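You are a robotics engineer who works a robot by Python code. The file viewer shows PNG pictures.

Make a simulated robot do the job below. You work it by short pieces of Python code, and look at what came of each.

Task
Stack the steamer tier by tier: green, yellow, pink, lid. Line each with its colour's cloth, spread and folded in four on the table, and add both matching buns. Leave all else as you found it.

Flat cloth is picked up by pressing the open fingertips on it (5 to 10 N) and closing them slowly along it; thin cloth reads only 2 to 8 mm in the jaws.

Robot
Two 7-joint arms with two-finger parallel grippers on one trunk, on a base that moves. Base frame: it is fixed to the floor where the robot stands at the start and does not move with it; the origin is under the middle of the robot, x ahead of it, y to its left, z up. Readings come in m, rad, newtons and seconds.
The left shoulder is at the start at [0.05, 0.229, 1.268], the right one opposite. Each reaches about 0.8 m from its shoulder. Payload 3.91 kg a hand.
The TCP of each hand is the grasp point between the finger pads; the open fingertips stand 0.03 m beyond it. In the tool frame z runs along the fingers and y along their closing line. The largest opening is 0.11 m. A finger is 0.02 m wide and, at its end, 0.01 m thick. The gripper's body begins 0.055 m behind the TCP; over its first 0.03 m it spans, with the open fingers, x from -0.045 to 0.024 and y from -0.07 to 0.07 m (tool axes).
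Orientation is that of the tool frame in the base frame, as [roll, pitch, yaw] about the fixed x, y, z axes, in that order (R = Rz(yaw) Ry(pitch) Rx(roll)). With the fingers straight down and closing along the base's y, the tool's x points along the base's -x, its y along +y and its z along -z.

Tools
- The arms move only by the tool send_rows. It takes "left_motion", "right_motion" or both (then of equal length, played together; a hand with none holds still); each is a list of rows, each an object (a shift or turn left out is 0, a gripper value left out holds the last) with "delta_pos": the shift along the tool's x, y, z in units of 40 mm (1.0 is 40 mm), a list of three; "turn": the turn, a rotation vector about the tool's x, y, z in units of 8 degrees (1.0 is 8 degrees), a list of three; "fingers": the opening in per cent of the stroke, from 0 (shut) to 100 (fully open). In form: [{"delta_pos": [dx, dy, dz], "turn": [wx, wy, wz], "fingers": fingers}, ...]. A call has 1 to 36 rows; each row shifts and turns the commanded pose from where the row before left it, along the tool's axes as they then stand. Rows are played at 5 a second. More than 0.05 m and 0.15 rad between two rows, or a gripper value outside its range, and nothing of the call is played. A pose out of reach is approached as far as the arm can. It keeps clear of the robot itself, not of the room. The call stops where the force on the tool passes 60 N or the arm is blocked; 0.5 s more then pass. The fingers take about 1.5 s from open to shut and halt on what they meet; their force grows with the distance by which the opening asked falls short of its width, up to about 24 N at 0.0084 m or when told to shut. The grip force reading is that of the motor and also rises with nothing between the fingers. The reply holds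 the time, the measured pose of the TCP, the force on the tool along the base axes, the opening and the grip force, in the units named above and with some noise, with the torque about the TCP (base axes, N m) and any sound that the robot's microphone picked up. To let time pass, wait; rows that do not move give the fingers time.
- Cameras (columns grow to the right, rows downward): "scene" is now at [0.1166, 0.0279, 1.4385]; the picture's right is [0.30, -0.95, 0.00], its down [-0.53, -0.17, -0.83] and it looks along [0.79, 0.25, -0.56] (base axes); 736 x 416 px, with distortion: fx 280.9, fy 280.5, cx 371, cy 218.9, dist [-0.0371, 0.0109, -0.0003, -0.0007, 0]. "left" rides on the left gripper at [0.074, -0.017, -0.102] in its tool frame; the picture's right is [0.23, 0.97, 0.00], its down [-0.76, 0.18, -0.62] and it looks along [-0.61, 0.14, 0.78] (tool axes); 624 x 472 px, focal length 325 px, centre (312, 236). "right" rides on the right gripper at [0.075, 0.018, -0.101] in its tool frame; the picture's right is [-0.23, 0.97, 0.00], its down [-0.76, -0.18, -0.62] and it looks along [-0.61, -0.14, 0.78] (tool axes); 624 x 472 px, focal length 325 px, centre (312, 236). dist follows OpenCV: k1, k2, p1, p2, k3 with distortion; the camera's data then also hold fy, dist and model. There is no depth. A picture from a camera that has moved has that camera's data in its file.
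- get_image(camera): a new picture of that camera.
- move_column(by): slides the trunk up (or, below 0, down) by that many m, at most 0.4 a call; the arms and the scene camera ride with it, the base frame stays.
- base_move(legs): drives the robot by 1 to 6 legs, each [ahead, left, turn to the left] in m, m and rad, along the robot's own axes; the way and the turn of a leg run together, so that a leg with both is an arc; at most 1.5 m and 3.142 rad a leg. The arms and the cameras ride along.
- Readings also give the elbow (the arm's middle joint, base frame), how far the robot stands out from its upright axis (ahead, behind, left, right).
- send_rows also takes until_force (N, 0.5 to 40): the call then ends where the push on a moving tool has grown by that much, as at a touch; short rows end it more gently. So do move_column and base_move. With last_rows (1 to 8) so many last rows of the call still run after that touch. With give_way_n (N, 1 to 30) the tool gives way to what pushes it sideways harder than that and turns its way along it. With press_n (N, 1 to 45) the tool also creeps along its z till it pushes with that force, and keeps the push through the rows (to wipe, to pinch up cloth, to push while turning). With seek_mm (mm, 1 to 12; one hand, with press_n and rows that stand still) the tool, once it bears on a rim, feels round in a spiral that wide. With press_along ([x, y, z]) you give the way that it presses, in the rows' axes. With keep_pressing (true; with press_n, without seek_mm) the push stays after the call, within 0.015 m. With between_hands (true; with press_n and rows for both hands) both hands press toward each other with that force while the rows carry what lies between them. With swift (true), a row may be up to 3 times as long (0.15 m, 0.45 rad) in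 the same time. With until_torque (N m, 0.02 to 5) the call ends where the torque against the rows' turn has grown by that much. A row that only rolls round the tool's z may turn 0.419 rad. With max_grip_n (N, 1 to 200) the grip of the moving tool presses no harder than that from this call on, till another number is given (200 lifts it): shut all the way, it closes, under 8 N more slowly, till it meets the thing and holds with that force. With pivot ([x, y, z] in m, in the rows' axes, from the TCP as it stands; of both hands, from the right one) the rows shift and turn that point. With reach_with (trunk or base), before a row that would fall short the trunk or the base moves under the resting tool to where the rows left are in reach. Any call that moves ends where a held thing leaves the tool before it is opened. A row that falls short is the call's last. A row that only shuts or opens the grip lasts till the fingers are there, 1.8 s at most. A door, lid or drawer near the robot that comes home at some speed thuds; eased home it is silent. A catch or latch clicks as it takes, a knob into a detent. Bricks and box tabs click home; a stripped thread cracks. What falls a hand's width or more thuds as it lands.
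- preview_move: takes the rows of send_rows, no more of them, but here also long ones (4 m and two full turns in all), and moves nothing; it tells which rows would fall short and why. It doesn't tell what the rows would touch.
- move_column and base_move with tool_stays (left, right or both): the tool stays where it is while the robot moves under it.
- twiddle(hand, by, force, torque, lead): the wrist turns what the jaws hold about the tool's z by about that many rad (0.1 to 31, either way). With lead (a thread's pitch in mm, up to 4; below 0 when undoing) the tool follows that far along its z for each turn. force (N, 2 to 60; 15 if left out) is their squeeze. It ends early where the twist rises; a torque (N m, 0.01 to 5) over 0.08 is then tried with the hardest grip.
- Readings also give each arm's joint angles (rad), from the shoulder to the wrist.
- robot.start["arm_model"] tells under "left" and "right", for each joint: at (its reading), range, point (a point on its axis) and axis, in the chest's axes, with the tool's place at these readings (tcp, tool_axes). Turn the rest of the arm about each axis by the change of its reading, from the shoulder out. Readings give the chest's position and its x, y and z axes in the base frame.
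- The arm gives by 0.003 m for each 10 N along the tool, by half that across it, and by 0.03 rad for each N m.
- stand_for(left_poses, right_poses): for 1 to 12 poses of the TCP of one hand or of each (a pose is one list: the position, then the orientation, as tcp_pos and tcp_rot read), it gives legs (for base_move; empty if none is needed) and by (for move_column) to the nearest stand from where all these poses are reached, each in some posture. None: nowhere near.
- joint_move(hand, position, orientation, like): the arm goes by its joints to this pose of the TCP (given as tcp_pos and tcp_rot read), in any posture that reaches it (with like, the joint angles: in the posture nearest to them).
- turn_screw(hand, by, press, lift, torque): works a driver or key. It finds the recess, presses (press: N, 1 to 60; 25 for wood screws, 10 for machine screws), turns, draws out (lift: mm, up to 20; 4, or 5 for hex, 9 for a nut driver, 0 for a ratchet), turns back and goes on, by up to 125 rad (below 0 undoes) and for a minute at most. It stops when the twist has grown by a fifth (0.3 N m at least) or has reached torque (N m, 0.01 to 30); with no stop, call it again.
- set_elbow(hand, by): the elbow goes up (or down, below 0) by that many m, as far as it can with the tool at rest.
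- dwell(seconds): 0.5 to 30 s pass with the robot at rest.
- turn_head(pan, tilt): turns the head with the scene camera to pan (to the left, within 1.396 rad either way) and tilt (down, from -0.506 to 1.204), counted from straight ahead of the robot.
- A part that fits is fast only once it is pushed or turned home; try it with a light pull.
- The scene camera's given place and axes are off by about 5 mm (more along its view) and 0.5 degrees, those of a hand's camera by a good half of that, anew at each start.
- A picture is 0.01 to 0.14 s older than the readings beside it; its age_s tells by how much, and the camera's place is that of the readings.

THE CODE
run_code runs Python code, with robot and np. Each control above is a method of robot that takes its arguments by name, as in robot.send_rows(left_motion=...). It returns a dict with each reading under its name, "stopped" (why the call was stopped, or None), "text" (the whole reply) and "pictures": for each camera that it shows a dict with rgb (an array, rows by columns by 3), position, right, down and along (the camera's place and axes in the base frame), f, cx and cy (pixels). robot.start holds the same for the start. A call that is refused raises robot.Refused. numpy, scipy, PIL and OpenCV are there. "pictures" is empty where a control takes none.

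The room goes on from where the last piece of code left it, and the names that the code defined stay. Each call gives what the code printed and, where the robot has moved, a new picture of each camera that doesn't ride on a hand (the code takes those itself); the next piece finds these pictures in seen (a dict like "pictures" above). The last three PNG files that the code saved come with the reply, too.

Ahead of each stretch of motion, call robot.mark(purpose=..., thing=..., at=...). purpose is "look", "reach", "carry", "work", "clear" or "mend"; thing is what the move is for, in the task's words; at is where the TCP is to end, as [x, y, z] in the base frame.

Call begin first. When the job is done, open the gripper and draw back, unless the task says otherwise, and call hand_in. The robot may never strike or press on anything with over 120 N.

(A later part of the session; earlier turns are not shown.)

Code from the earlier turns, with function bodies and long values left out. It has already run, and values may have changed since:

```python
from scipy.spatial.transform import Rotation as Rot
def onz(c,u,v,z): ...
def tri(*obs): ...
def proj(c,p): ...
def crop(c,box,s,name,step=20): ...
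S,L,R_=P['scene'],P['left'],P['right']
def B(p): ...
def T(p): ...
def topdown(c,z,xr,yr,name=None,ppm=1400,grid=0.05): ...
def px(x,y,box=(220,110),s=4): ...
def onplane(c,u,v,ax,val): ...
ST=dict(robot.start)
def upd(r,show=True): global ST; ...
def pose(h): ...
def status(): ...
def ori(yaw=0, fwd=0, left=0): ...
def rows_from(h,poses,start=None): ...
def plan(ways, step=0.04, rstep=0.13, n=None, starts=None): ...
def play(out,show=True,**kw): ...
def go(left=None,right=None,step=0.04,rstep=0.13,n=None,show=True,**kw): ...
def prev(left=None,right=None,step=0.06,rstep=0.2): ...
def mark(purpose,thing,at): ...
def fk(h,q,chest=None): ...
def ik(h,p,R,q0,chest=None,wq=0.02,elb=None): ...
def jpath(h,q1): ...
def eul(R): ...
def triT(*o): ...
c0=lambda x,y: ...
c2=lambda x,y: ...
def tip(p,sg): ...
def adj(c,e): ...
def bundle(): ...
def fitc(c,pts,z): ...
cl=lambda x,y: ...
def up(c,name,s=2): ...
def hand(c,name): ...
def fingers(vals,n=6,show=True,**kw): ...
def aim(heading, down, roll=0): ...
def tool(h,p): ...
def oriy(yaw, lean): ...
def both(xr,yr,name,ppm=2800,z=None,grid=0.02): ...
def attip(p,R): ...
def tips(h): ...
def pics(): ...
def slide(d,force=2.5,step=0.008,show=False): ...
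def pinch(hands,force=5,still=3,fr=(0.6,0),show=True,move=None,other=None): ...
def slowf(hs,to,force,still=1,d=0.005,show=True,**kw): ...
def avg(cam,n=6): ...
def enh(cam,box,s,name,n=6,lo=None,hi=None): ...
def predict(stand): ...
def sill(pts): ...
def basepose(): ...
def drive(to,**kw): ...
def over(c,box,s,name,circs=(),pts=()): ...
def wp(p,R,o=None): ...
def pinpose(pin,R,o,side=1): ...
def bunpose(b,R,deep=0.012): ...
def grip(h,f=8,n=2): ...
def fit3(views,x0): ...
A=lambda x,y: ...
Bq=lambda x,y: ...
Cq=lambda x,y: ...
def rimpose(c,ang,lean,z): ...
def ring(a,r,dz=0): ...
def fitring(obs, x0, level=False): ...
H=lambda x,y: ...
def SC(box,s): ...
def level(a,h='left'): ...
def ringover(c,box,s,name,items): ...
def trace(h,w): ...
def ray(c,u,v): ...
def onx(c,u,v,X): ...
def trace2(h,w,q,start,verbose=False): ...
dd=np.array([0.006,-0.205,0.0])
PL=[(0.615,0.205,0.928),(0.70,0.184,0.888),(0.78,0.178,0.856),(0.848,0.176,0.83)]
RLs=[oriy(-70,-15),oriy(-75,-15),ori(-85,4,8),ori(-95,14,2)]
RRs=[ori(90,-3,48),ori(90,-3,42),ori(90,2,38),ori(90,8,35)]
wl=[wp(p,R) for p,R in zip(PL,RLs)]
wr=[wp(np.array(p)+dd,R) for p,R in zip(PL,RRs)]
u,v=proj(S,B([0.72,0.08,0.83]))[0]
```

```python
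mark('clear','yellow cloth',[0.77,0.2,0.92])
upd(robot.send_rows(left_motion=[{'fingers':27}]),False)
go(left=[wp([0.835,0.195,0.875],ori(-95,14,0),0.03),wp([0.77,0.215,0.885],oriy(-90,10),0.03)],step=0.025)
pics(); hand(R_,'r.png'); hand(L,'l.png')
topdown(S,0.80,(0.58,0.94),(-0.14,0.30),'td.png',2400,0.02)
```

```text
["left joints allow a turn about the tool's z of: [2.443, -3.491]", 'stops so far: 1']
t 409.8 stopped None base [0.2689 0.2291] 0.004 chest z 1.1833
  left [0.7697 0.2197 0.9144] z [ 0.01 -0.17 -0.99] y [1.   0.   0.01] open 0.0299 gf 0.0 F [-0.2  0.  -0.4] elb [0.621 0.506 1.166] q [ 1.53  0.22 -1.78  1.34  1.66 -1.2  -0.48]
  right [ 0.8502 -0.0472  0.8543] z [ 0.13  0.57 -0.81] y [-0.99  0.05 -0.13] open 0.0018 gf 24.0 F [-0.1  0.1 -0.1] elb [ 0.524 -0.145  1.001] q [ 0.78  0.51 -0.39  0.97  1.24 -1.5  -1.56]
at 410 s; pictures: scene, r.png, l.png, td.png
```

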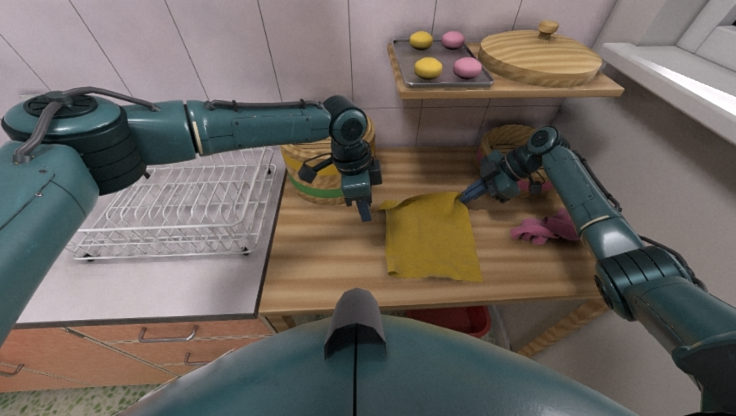

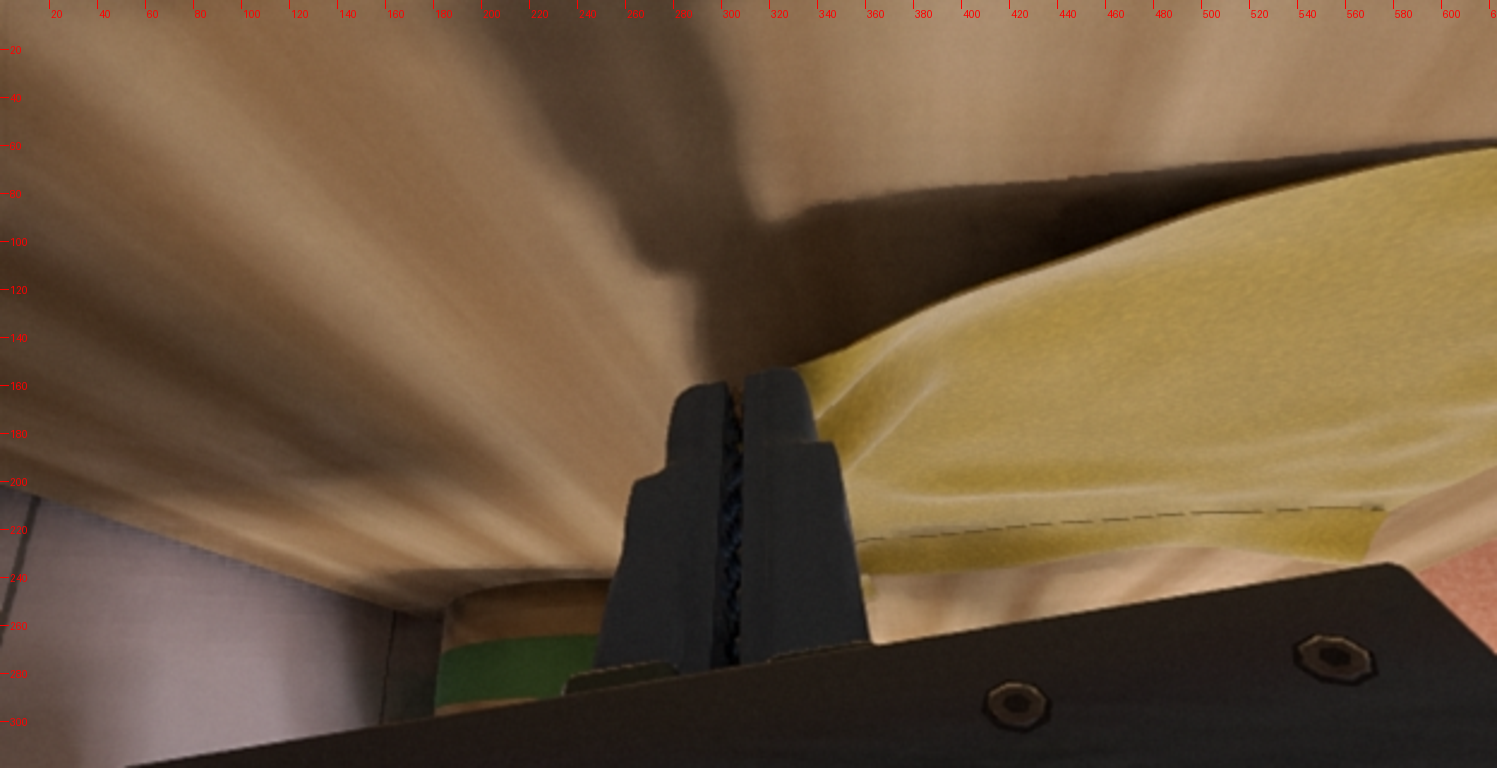

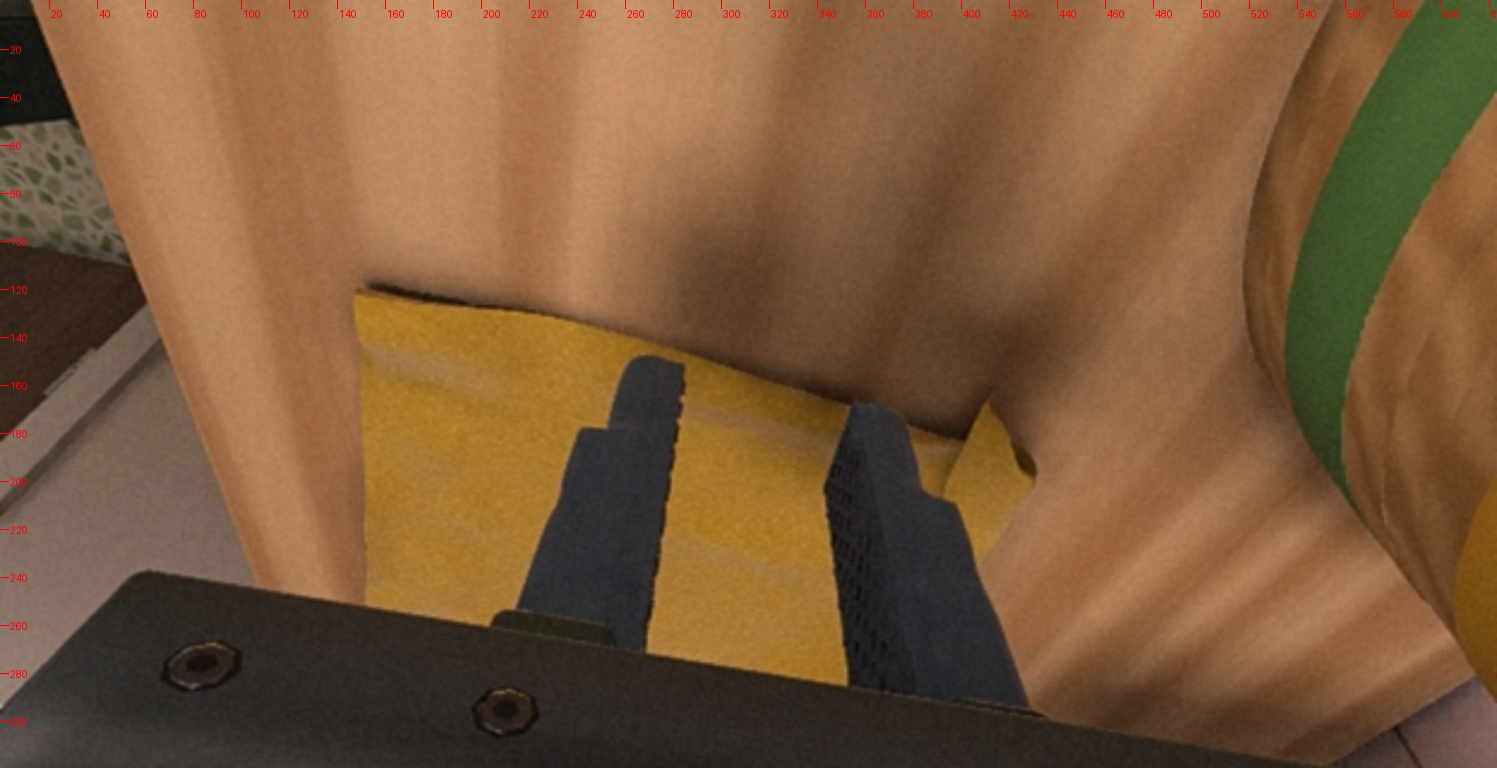

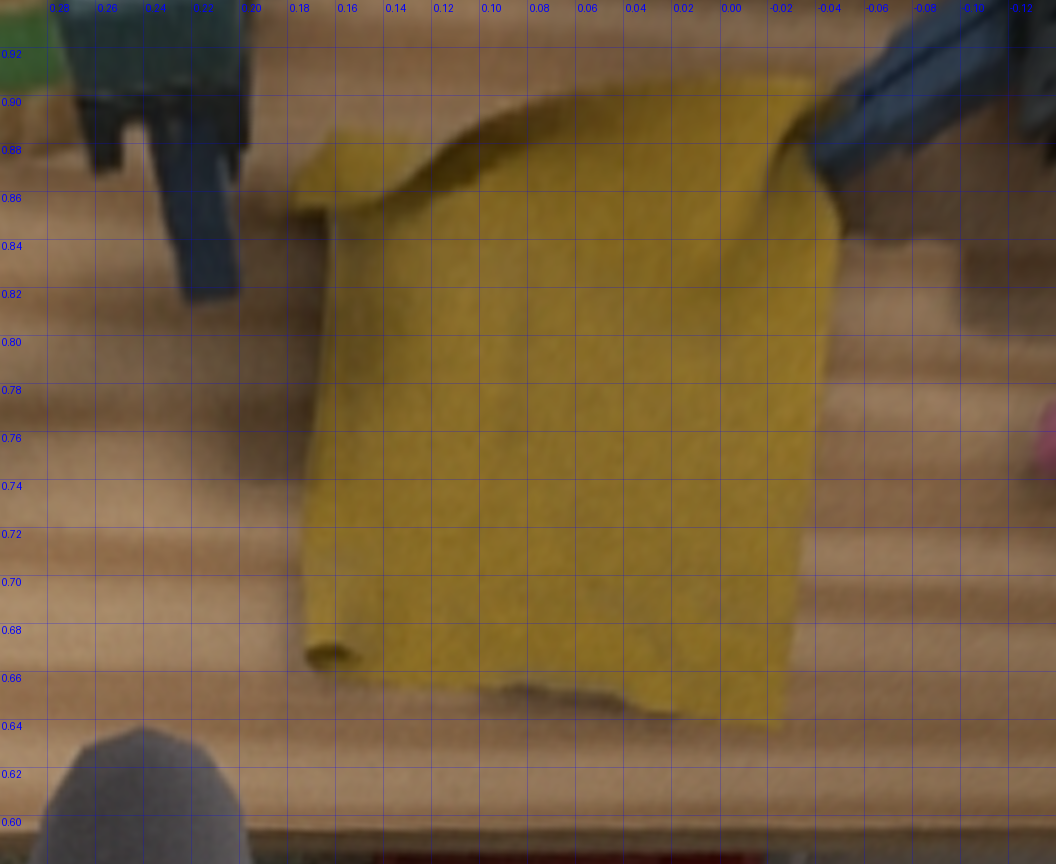

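```python
upd(robot.send_rows(right_motion=[{'fingers':27}]),False)
p,R=pose('right');t0=tips('right')
Rpin=oriy(90,28)
wr=[wp(t0-0.03*R[:,2]+[0.004,-0.006,0],R,0.03),wp([0.81,-0.045,0.875],ori(90,5,32),0.05),wp([0.755,-0.012,0.825],Rpin,0.06)]
trace('right',wr)
mark('reach','yellow cloth',attip([0.755,-0.012,0.802],Rpin))
go(right=wr,step=0.022)
pics(); hand(R_,'r.png'); hand(L,'l.png')
topdown(S,0.80,(0.58,0.94),(-0.14,0.30),'td.png',2400,0.02)
```

```text
right sill 0.157 err 0.0 0.0 end q [ 0.54  0.64 -0.4   1.46  1.23 -1.62 -1.25] elbow [ 0.465 -0.179  0.975] wrist [ 0.755 -0.115  1.019]
["right joints allow a turn about the tool's z of: [4.538, -1.745]", 'stops so far: 1']
t 412.9 stopped None base [0.2689 0.2291] 0.004 chest z 1.1833
  left [0.7702 0.2194 0.9144] z [ 0.01 -0.17 -0.99] y [1.   0.   0.01] open 0.0299 gf 0.1 F [-0.7 -0.2 -0.2] elb [0.623 0.506 1.166] q [ 1.53  0.22 -1.78  1.33  1.66 -1.2  -0.48]
  right [ 0.7557 -0.0261  0.8518] z [ 0.    0.47 -0.88] y [-1. -0. -0.] open 0.0603 gf 0.1 F [-0.1 -0.1 -0.1] elb [ 0.465 -0.178  0.975] q [ 0.54  0.64 -0.4   1.46  1.22 -1.63 -1.25]
at 413 s; pictures: scene, r.png, l.png, td.png
```

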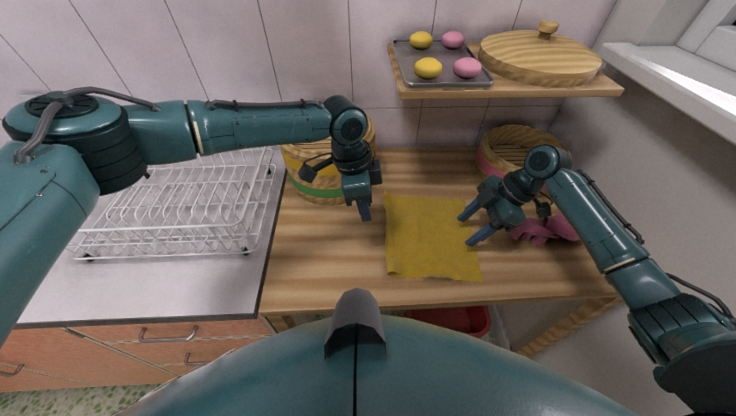

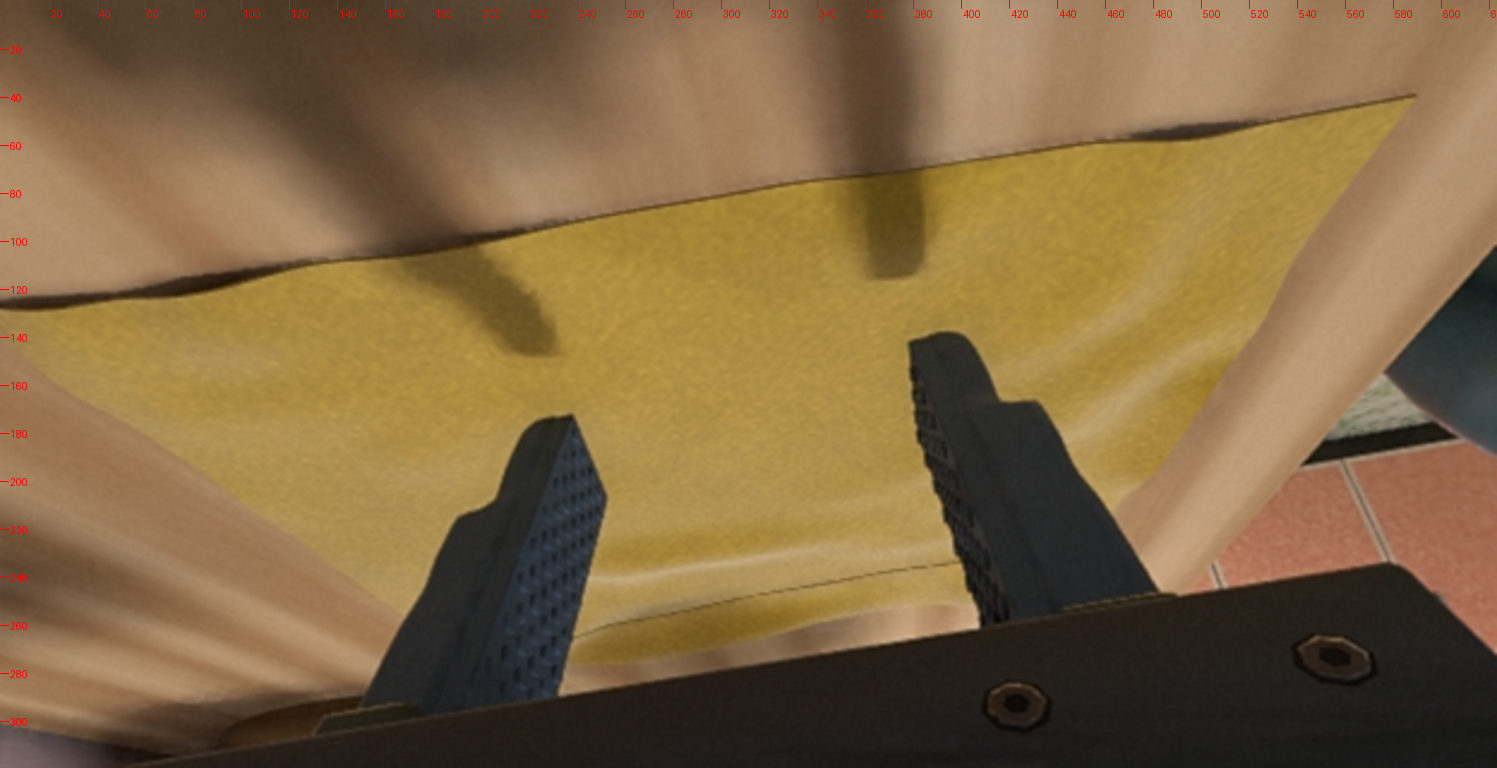

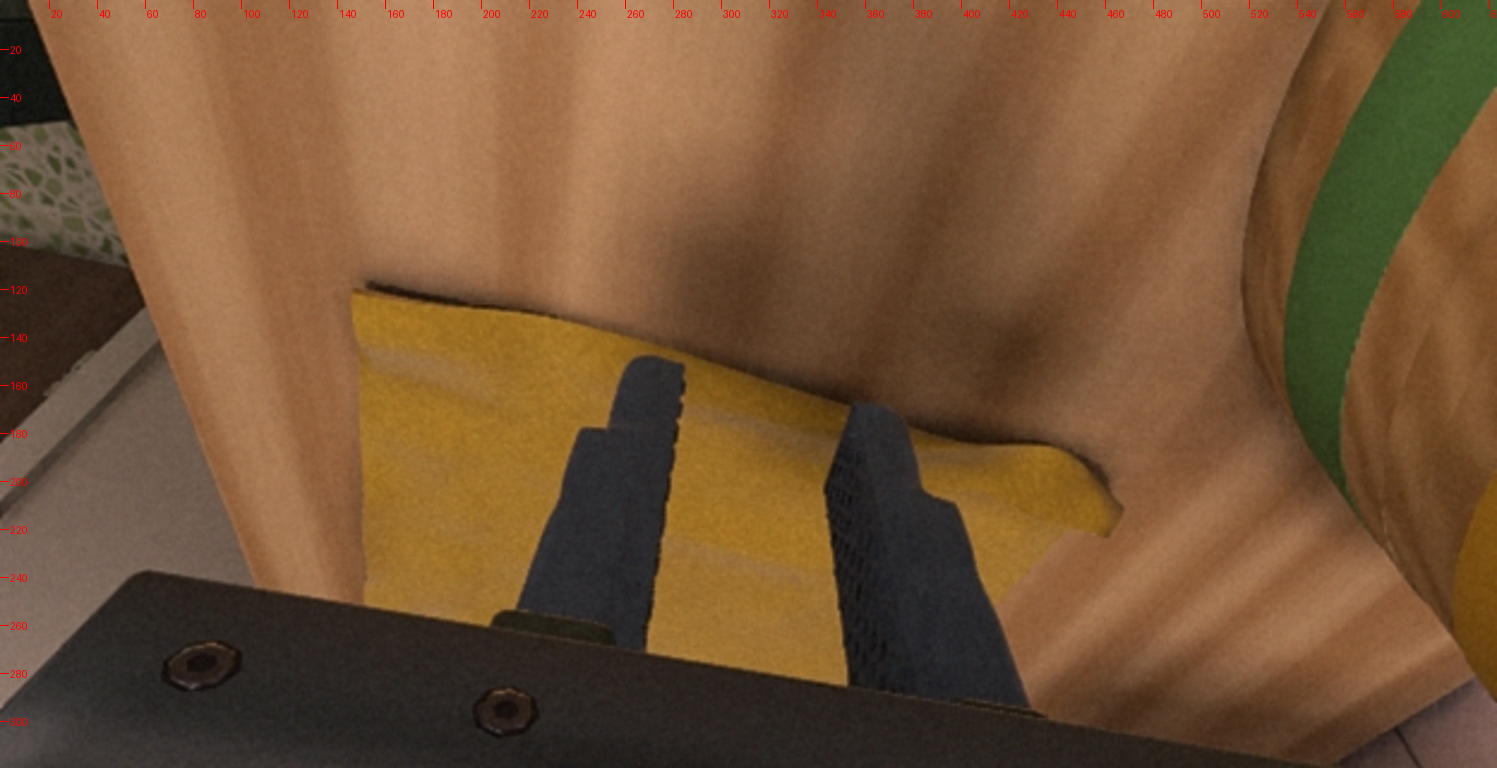

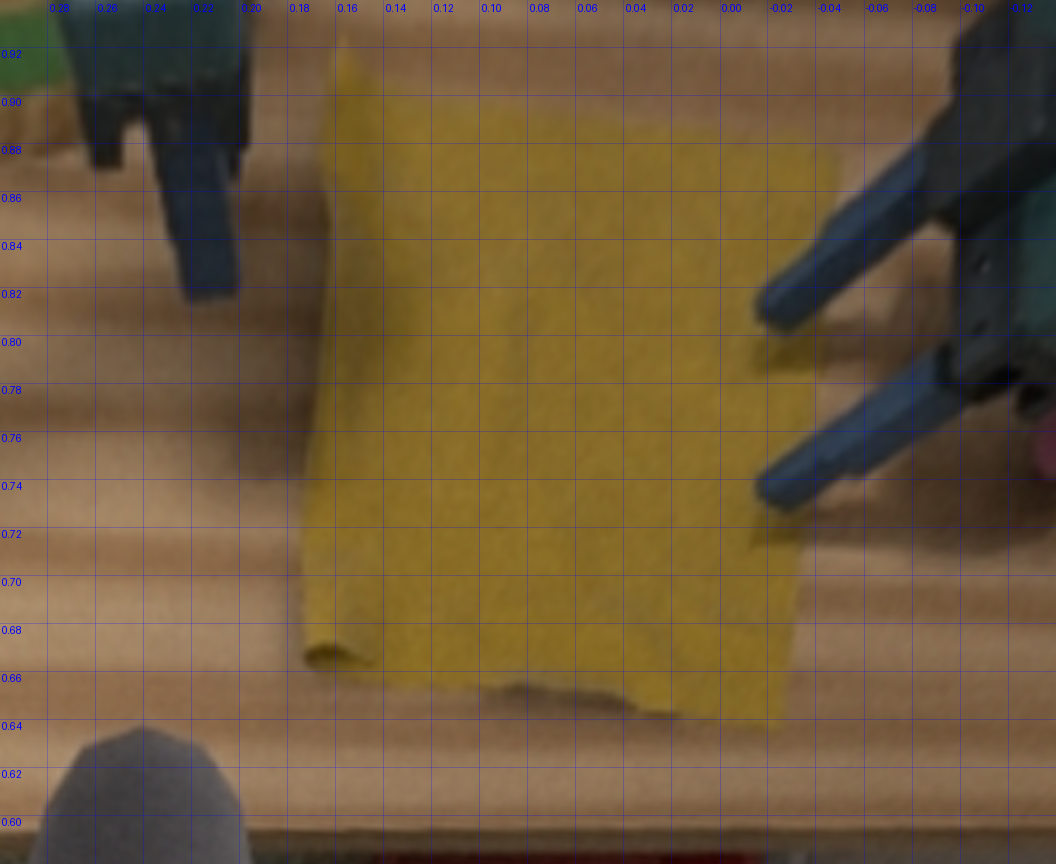

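```python
Rb_=oriy(-95,8)
mark('work','yellow cloth',attip([0.775,0.22,0.802],Rb_))
go(left=[wp([0.768,0.16,0.865],Rb_,0.10),wp([0.764,0.118,0.825],Rb_,0.10),wp([0.764,0.115,0.807],Rb_,0.10)],
   right=[wp([0.757,-0.012,0.816],Rpin,0.06),wp([0.757,-0.012,0.811],Rpin,0.06),wp([0.757,-0.012,0.808],Rpin,0.06)],step=0.02,show=False)
upd(robot.send_rows(right_motion=[{'delta_pos':[0,0,0]}]*3,press_n=6,keep_pressing=True))
go(left=[wp([0.764,0.115,0.796],Rb_)],step=0.003,until_force=1.0)
print(tips('left'),tips('right'))
```

```text
["left joints allow a turn about the tool's z of: [2.269, -3.665]", "right joints allow a turn about the tool's z of: [4.538, -1.745]", 'stops so far: 1']
t 415.6 stopped None base [0.2689 0.2291] 0.004 chest z 1.1815
  left [0.7634 0.1193 0.8379] z [-0.01 -0.14 -0.99] y [ 1.   -0.09 -0.  ] open 0.1004 gf 0.0 F [-0.6 -0.3  0.2] elb [0.611 0.389 1.113] q [ 1.36 -0.16 -1.81  0.88  1.62 -1.16 -0.62]
  right [ 0.7569 -0.0242  0.8317] z [ 0.    0.47 -0.88] y [-1. -0. -0.] open 0.0604 gf 0.0 F [-0.8 -1.6  6.5] elb [ 0.464 -0.174  0.969] q [ 0.53  0.62 -0.42  1.42  1.21 -1.59 -1.28]
['right_still pressing with: 6', "left joints allow a turn about the tool's z of: [2.269, -3.665]", 'stops so far: 1', "stopped in row 5 (left hand): the force on the tool changed by as much as was asked; the commanded pose now lies on the row's line, as far along as the tool got"]
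t 417.0 stopped stopped in row 5 (left hand): the force on the tool changed by as much as was asked; the commanded pose now lies on the row's line, as far along as the tool got base [0.2689 0.2291] 0.004 chest z 1.1813
  left [0.7641 0.12   0.8318] z [-0.01 -0.14 -0.99] y [ 1.   -0.09 -0.  ] open 0.1004 gf 0.0 F [-0.6 -0.3 -0.1] elb [0.61  0.388 1.109] q [ 1.34 -0.17 -1.81  0.87  1.61 -1.16 -0.62]
  right [ 0.7566 -0.0234  0.8316] z [-0.    0.47 -0.88] y [-1. -0. -0.] open 0.0602 gf 0.1 F [ 0.4 -1.5  6. ] elb [ 0.464 -0.174  0.968] q [ 0.53  0.62 -0.42  1.42  1.21 -1.59 -1.28]
[0.7638 0.1158 0.8021] [ 0.7565 -0.0093  0.8051]
at 417 s; pictures: scene
```

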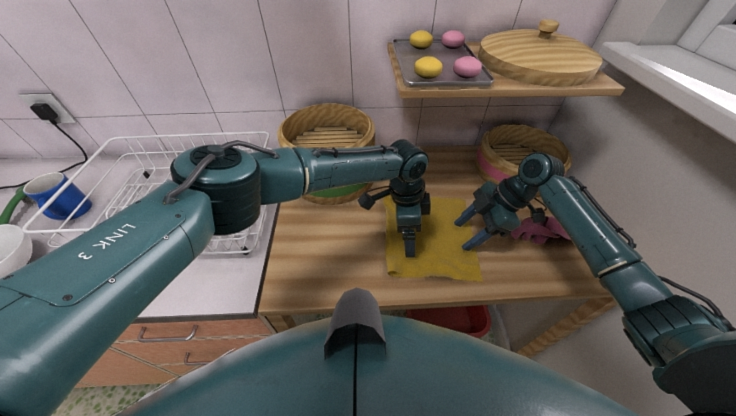

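```python
go(left=[wp([0.772,0.222,0.8018],Rb_)],step=0.01)
pics(); hand(L,'l.png'); hand(R_,'r.png')
topdown(S,0.80,(0.58,0.94),(-0.14,0.30),'td.png',2400,0.02)
```

```text
['right_still pressing with: 6', "left joints allow a turn about the tool's z of: [2.269, -3.665]", 'stops so far: 1']
t 419.9 stopped None base [0.2689 0.2291] 0.004 chest z 1.1818
  left [0.772  0.2256 0.8322] z [-0.01 -0.14 -0.99] y [ 1.   -0.09  0.  ] open 0.1004 gf 0.0 F [-0.5 -0.1 -0.1] elb [0.619 0.489 1.12 ] q [ 1.38  0.17 -1.83  1.19  1.59 -1.12 -0.63]
  right [ 0.7565 -0.0234  0.8316] z [-0.    0.47 -0.88] y [-1. -0. -0.] open 0.0601 gf 0.1 F [ 0.4 -1.4  5.8] elb [ 0.464 -0.173  0.969] q [ 0.53  0.62 -0.42  1.42  1.21 -1.59 -1.28]
at 420 s; pictures: scene, l.png, r.png, td.png
```

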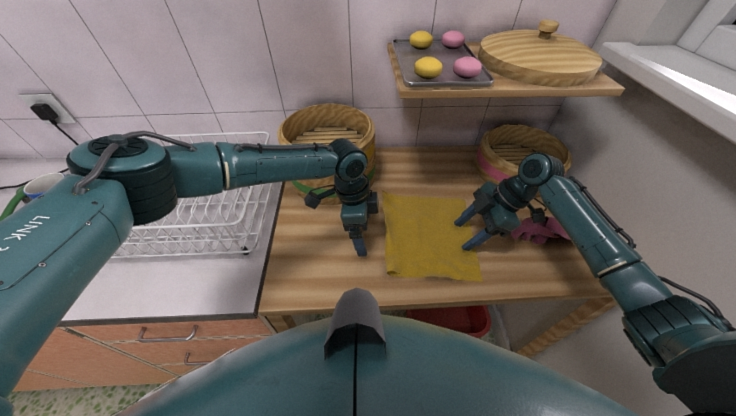

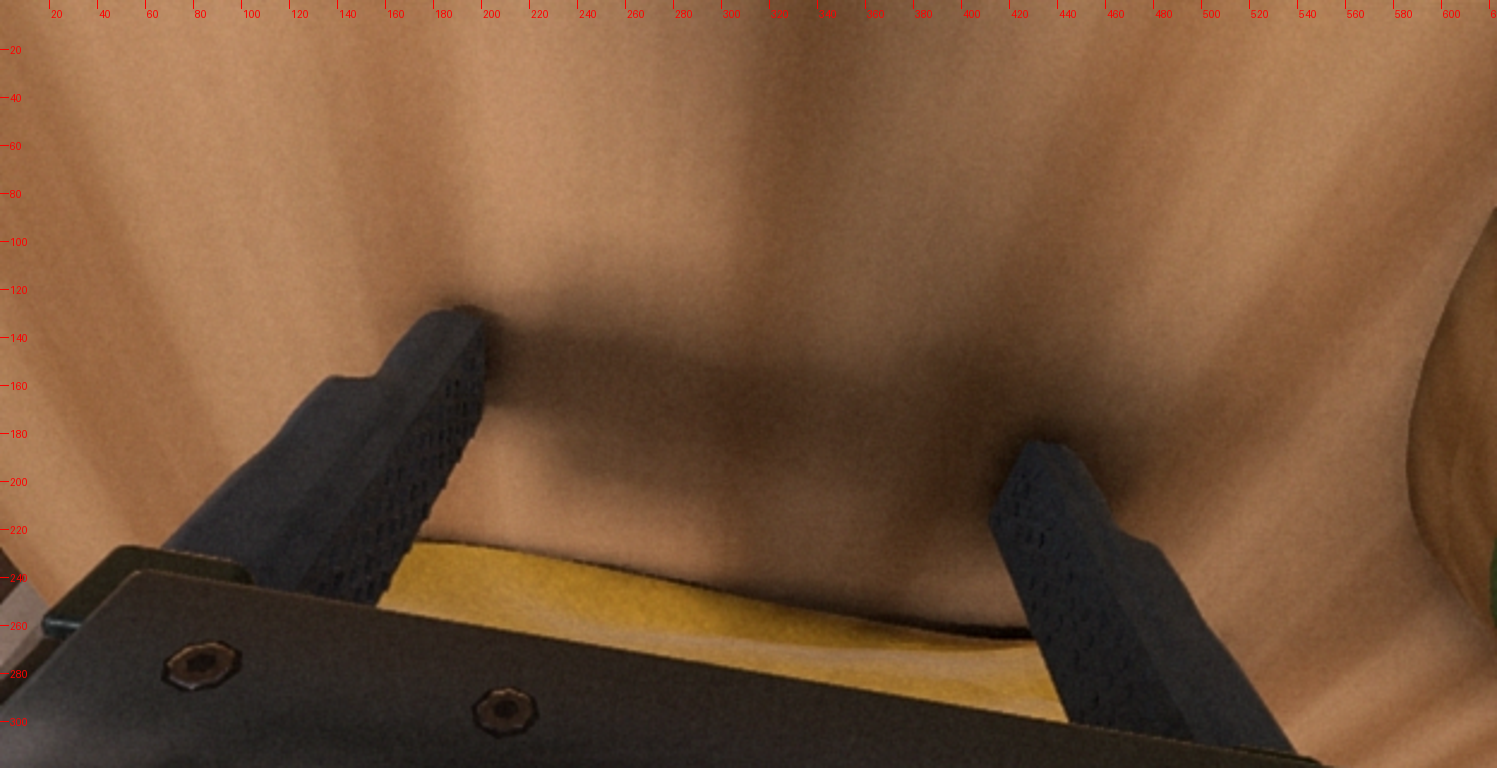

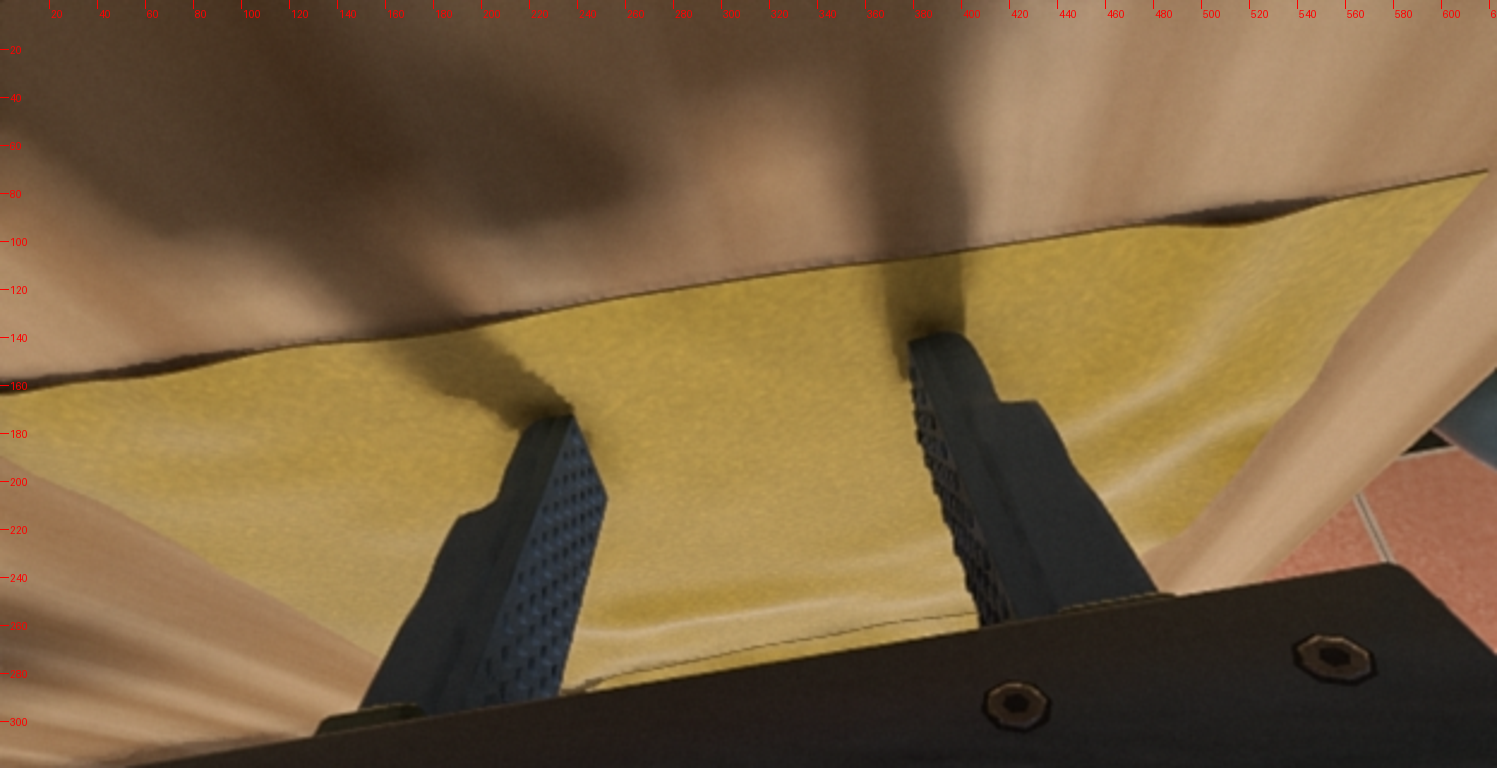

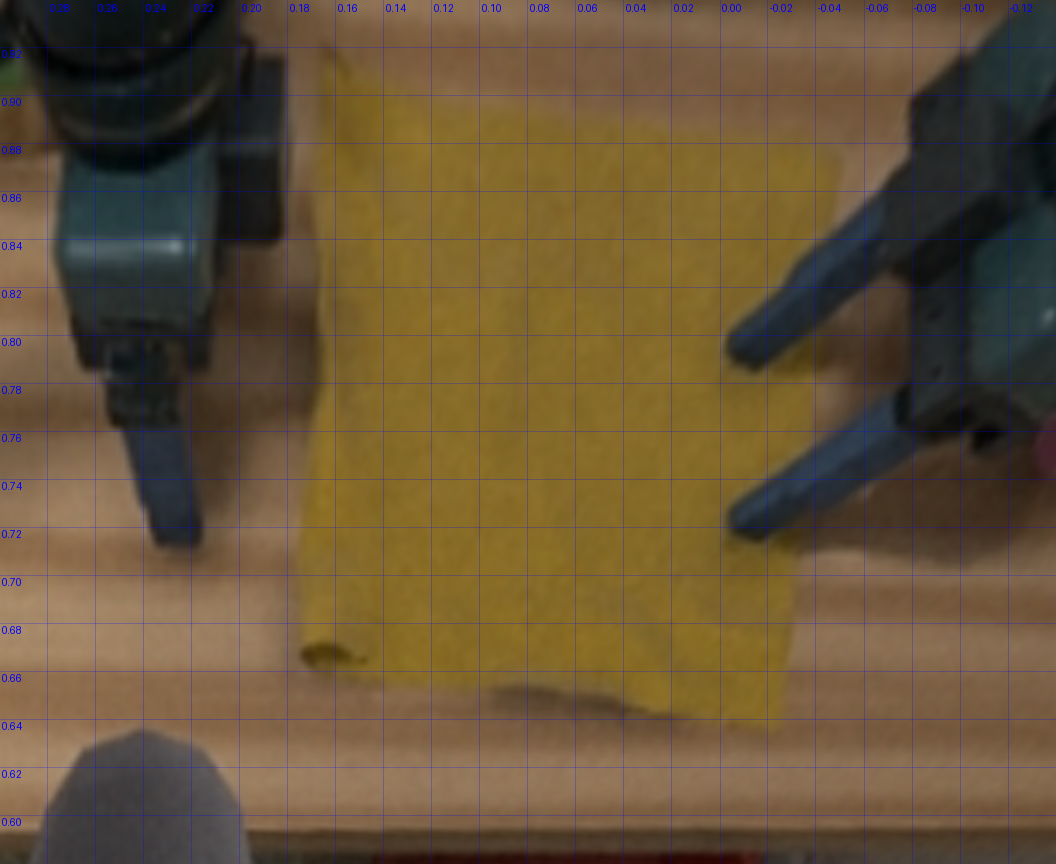

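```python
go(left=[wp([0.77,0.205,0.825],Rb_),wp([0.766,0.15,0.825],Rb_),wp([0.765,0.139,0.804],Rb_)],step=0.02,show=False)
upd(robot.send_rows(left_motion=[{'delta_pos':[0,0,0]}]*3,press_n=3),False)
print(tips('left'),ST['left_force'] if 'left_force' in ST else '')
pics(); hand(L,'l0.png')
slide({'left':[0.003,0.04]},3,step=0.006,show=True)
pics(); hand(L,'l.png')
topdown(S,0.80,(0.58,0.94),(-0.14,0.30),'td.png',2400,0.02)
```

```text
['right_still pressing with: 6', "left joints allow a turn about the tool's z of: [2.269, -3.665]", 'stops so far: 1']
[0.7648 0.1386 0.8007] 
['right_still pressing with: 6', "left joints allow a turn about the tool's z of: [2.269, -3.491]", 'stops so far: 1']
t 425.0 stopped None base [0.2689 0.2291] 0.004 chest z 1.1813
  left [0.7682 0.1816 0.8299] z [-0.02 -0.13 -0.99] y [ 1.   -0.09 -0.01] open 0.1 gf 0.1 F [ 0.8 -1.6  4.1] elb [0.619 0.448 1.112] q [ 1.36  0.03 -1.81  1.07  1.58 -1.15 -0.62]
  right [ 0.7566 -0.0227  0.8316] z [-0.    0.47 -0.88] y [-1. -0.  0.] open 0.0604 gf 1.0 F [-0.8 -0.3  7.7] elb [ 0.465 -0.173  0.968] q [ 0.53  0.61 -0.42  1.42  1.21 -1.59 -1.28]
at 425 s; pictures: scene, l0.png, l.png, td.png
```

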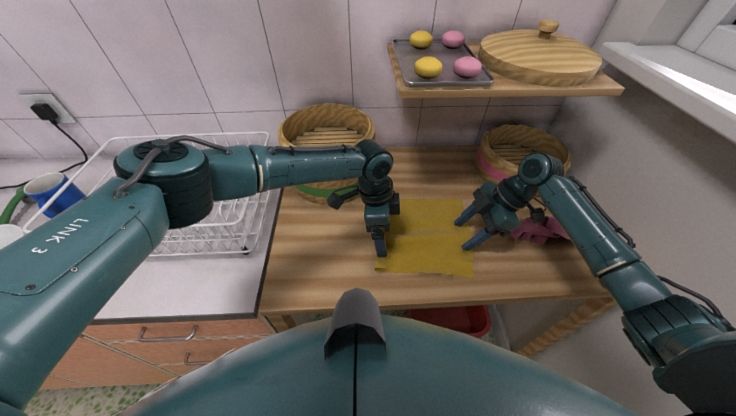

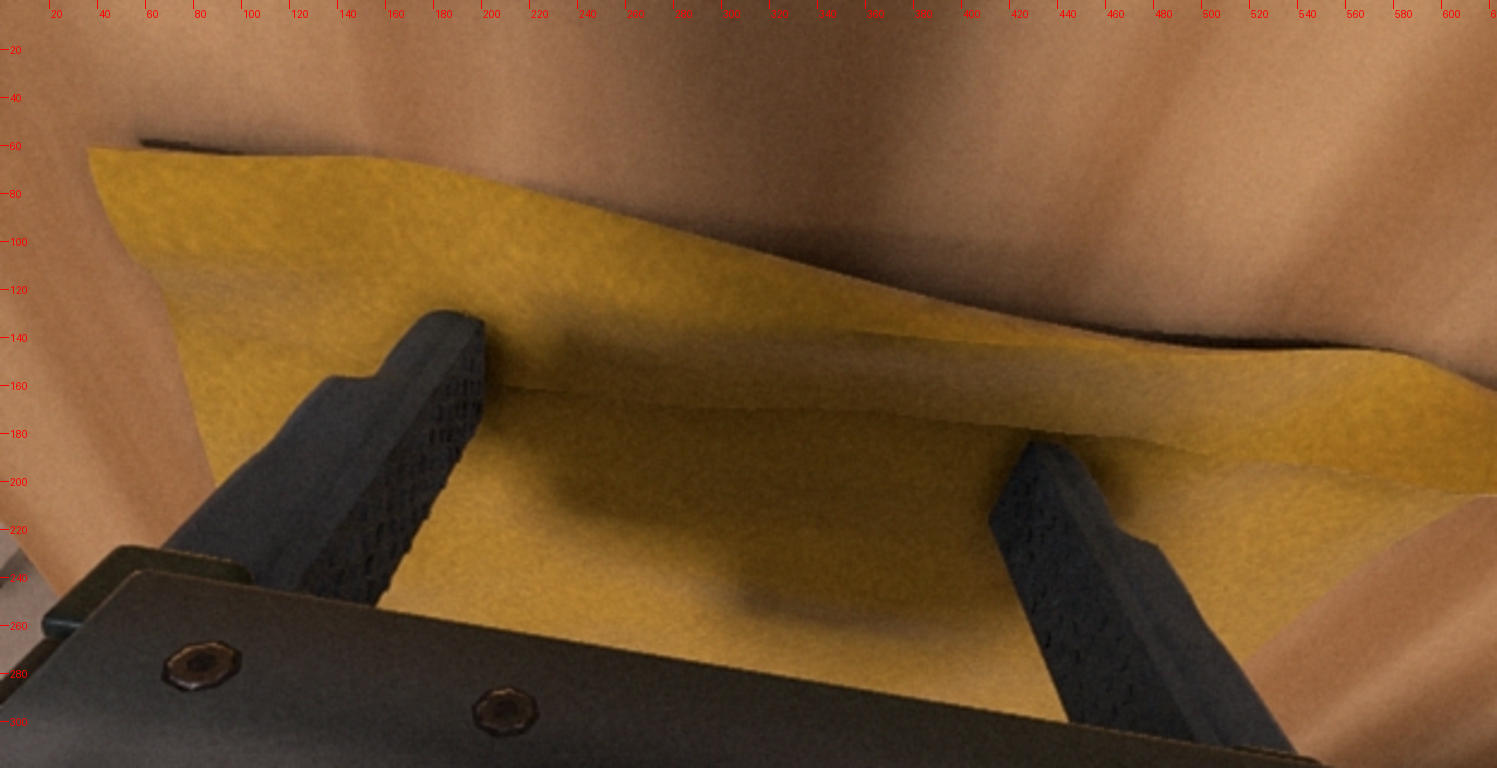

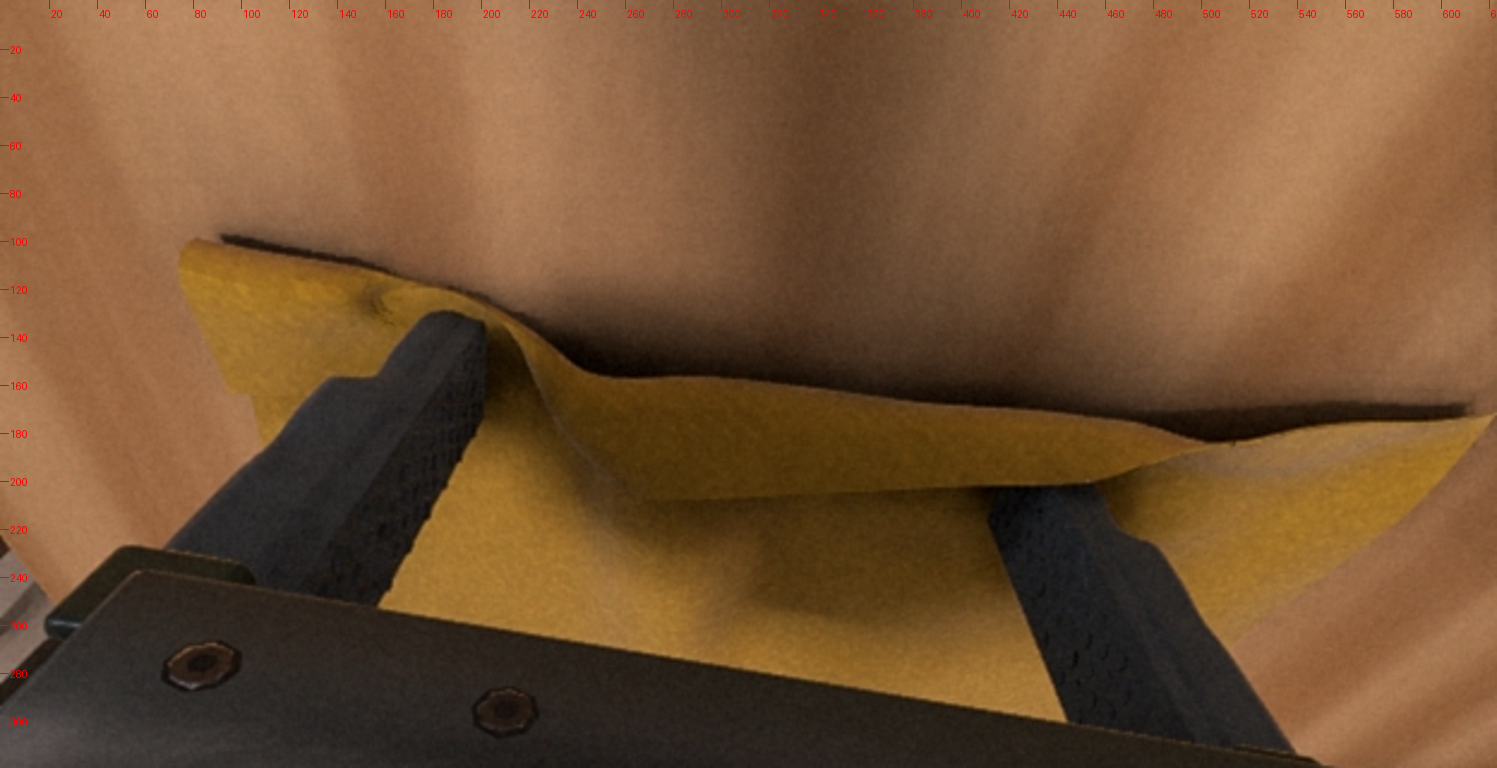

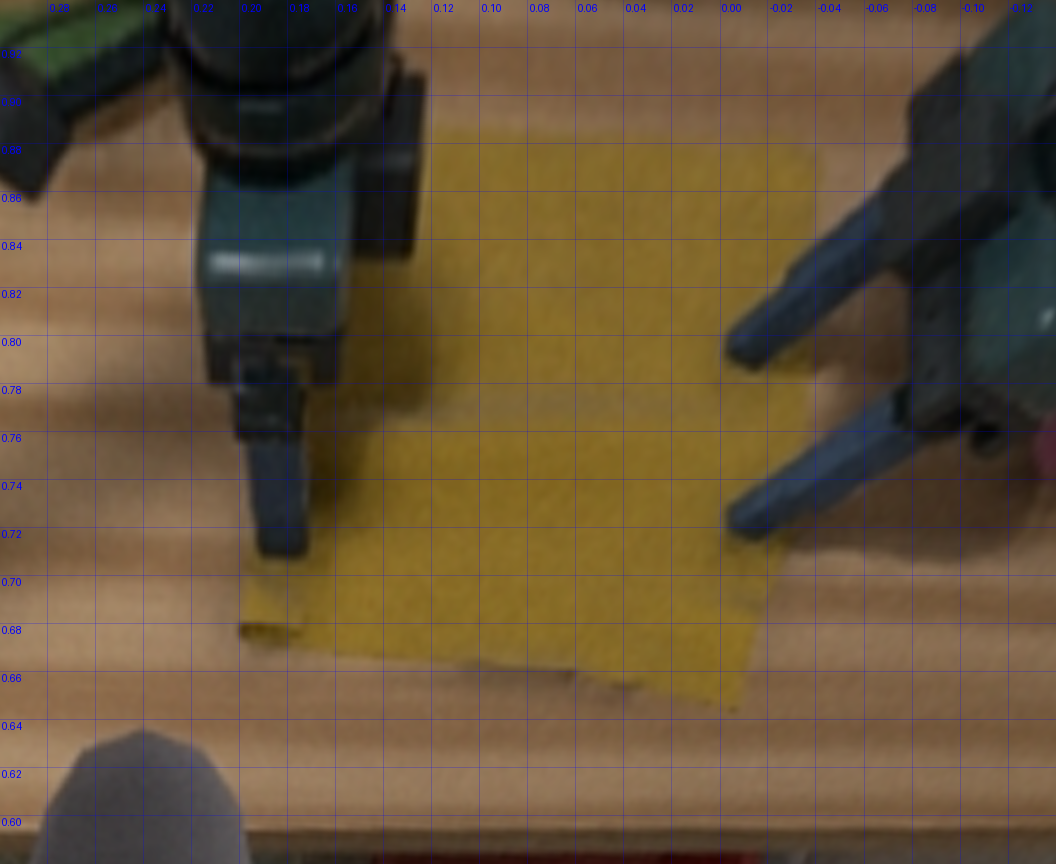

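```python
t0=tips('left')
Rb2=Rot.from_euler('y',4,degrees=True).as_matrix()@Rb_   # near finger a little higher
print(Rb2[:,1])
go(left=[wp([t0[0],t0[1]+0.002,0.806],Rb2),wp([0.772,0.205,0.806],Rb2)],step=0.006)
pics(); hand(L,'l.png')
topdown(S,0.80,(0.58,0.94),(-0.14,0.30),'td.png',2400,0.02)
```

```text
[ 0.9938 -0.0872 -0.0695]
['right_still pressing with: 6', "left joints allow a turn about the tool's z of: [2.269, -3.665]", 'stops so far: 1']
t 427.0 stopped None base [0.2689 0.2291] 0.004 chest z 1.1813
  left [0.7745 0.2099 0.8333] z [-0.08 -0.14 -0.99] y [ 0.99 -0.09 -0.07] open 0.1003 gf 0.1 F [-0.4 -0.1  0. ] elb [0.618 0.467 1.11 ] q [ 1.35  0.09 -1.77  1.06  1.64 -1.2  -0.71]
  right [ 0.7568 -0.0225  0.8316] z [-0.    0.47 -0.88] y [-1. -0.  0.] open 0.0604 gf 0.4 F [-0.9 -0.9  5.9] elb [ 0.465 -0.173  0.968] q [ 0.53  0.61 -0.42  1.42  1.21 -1.59 -1.28]
at 427 s; pictures: scene, l.png, td.png
```

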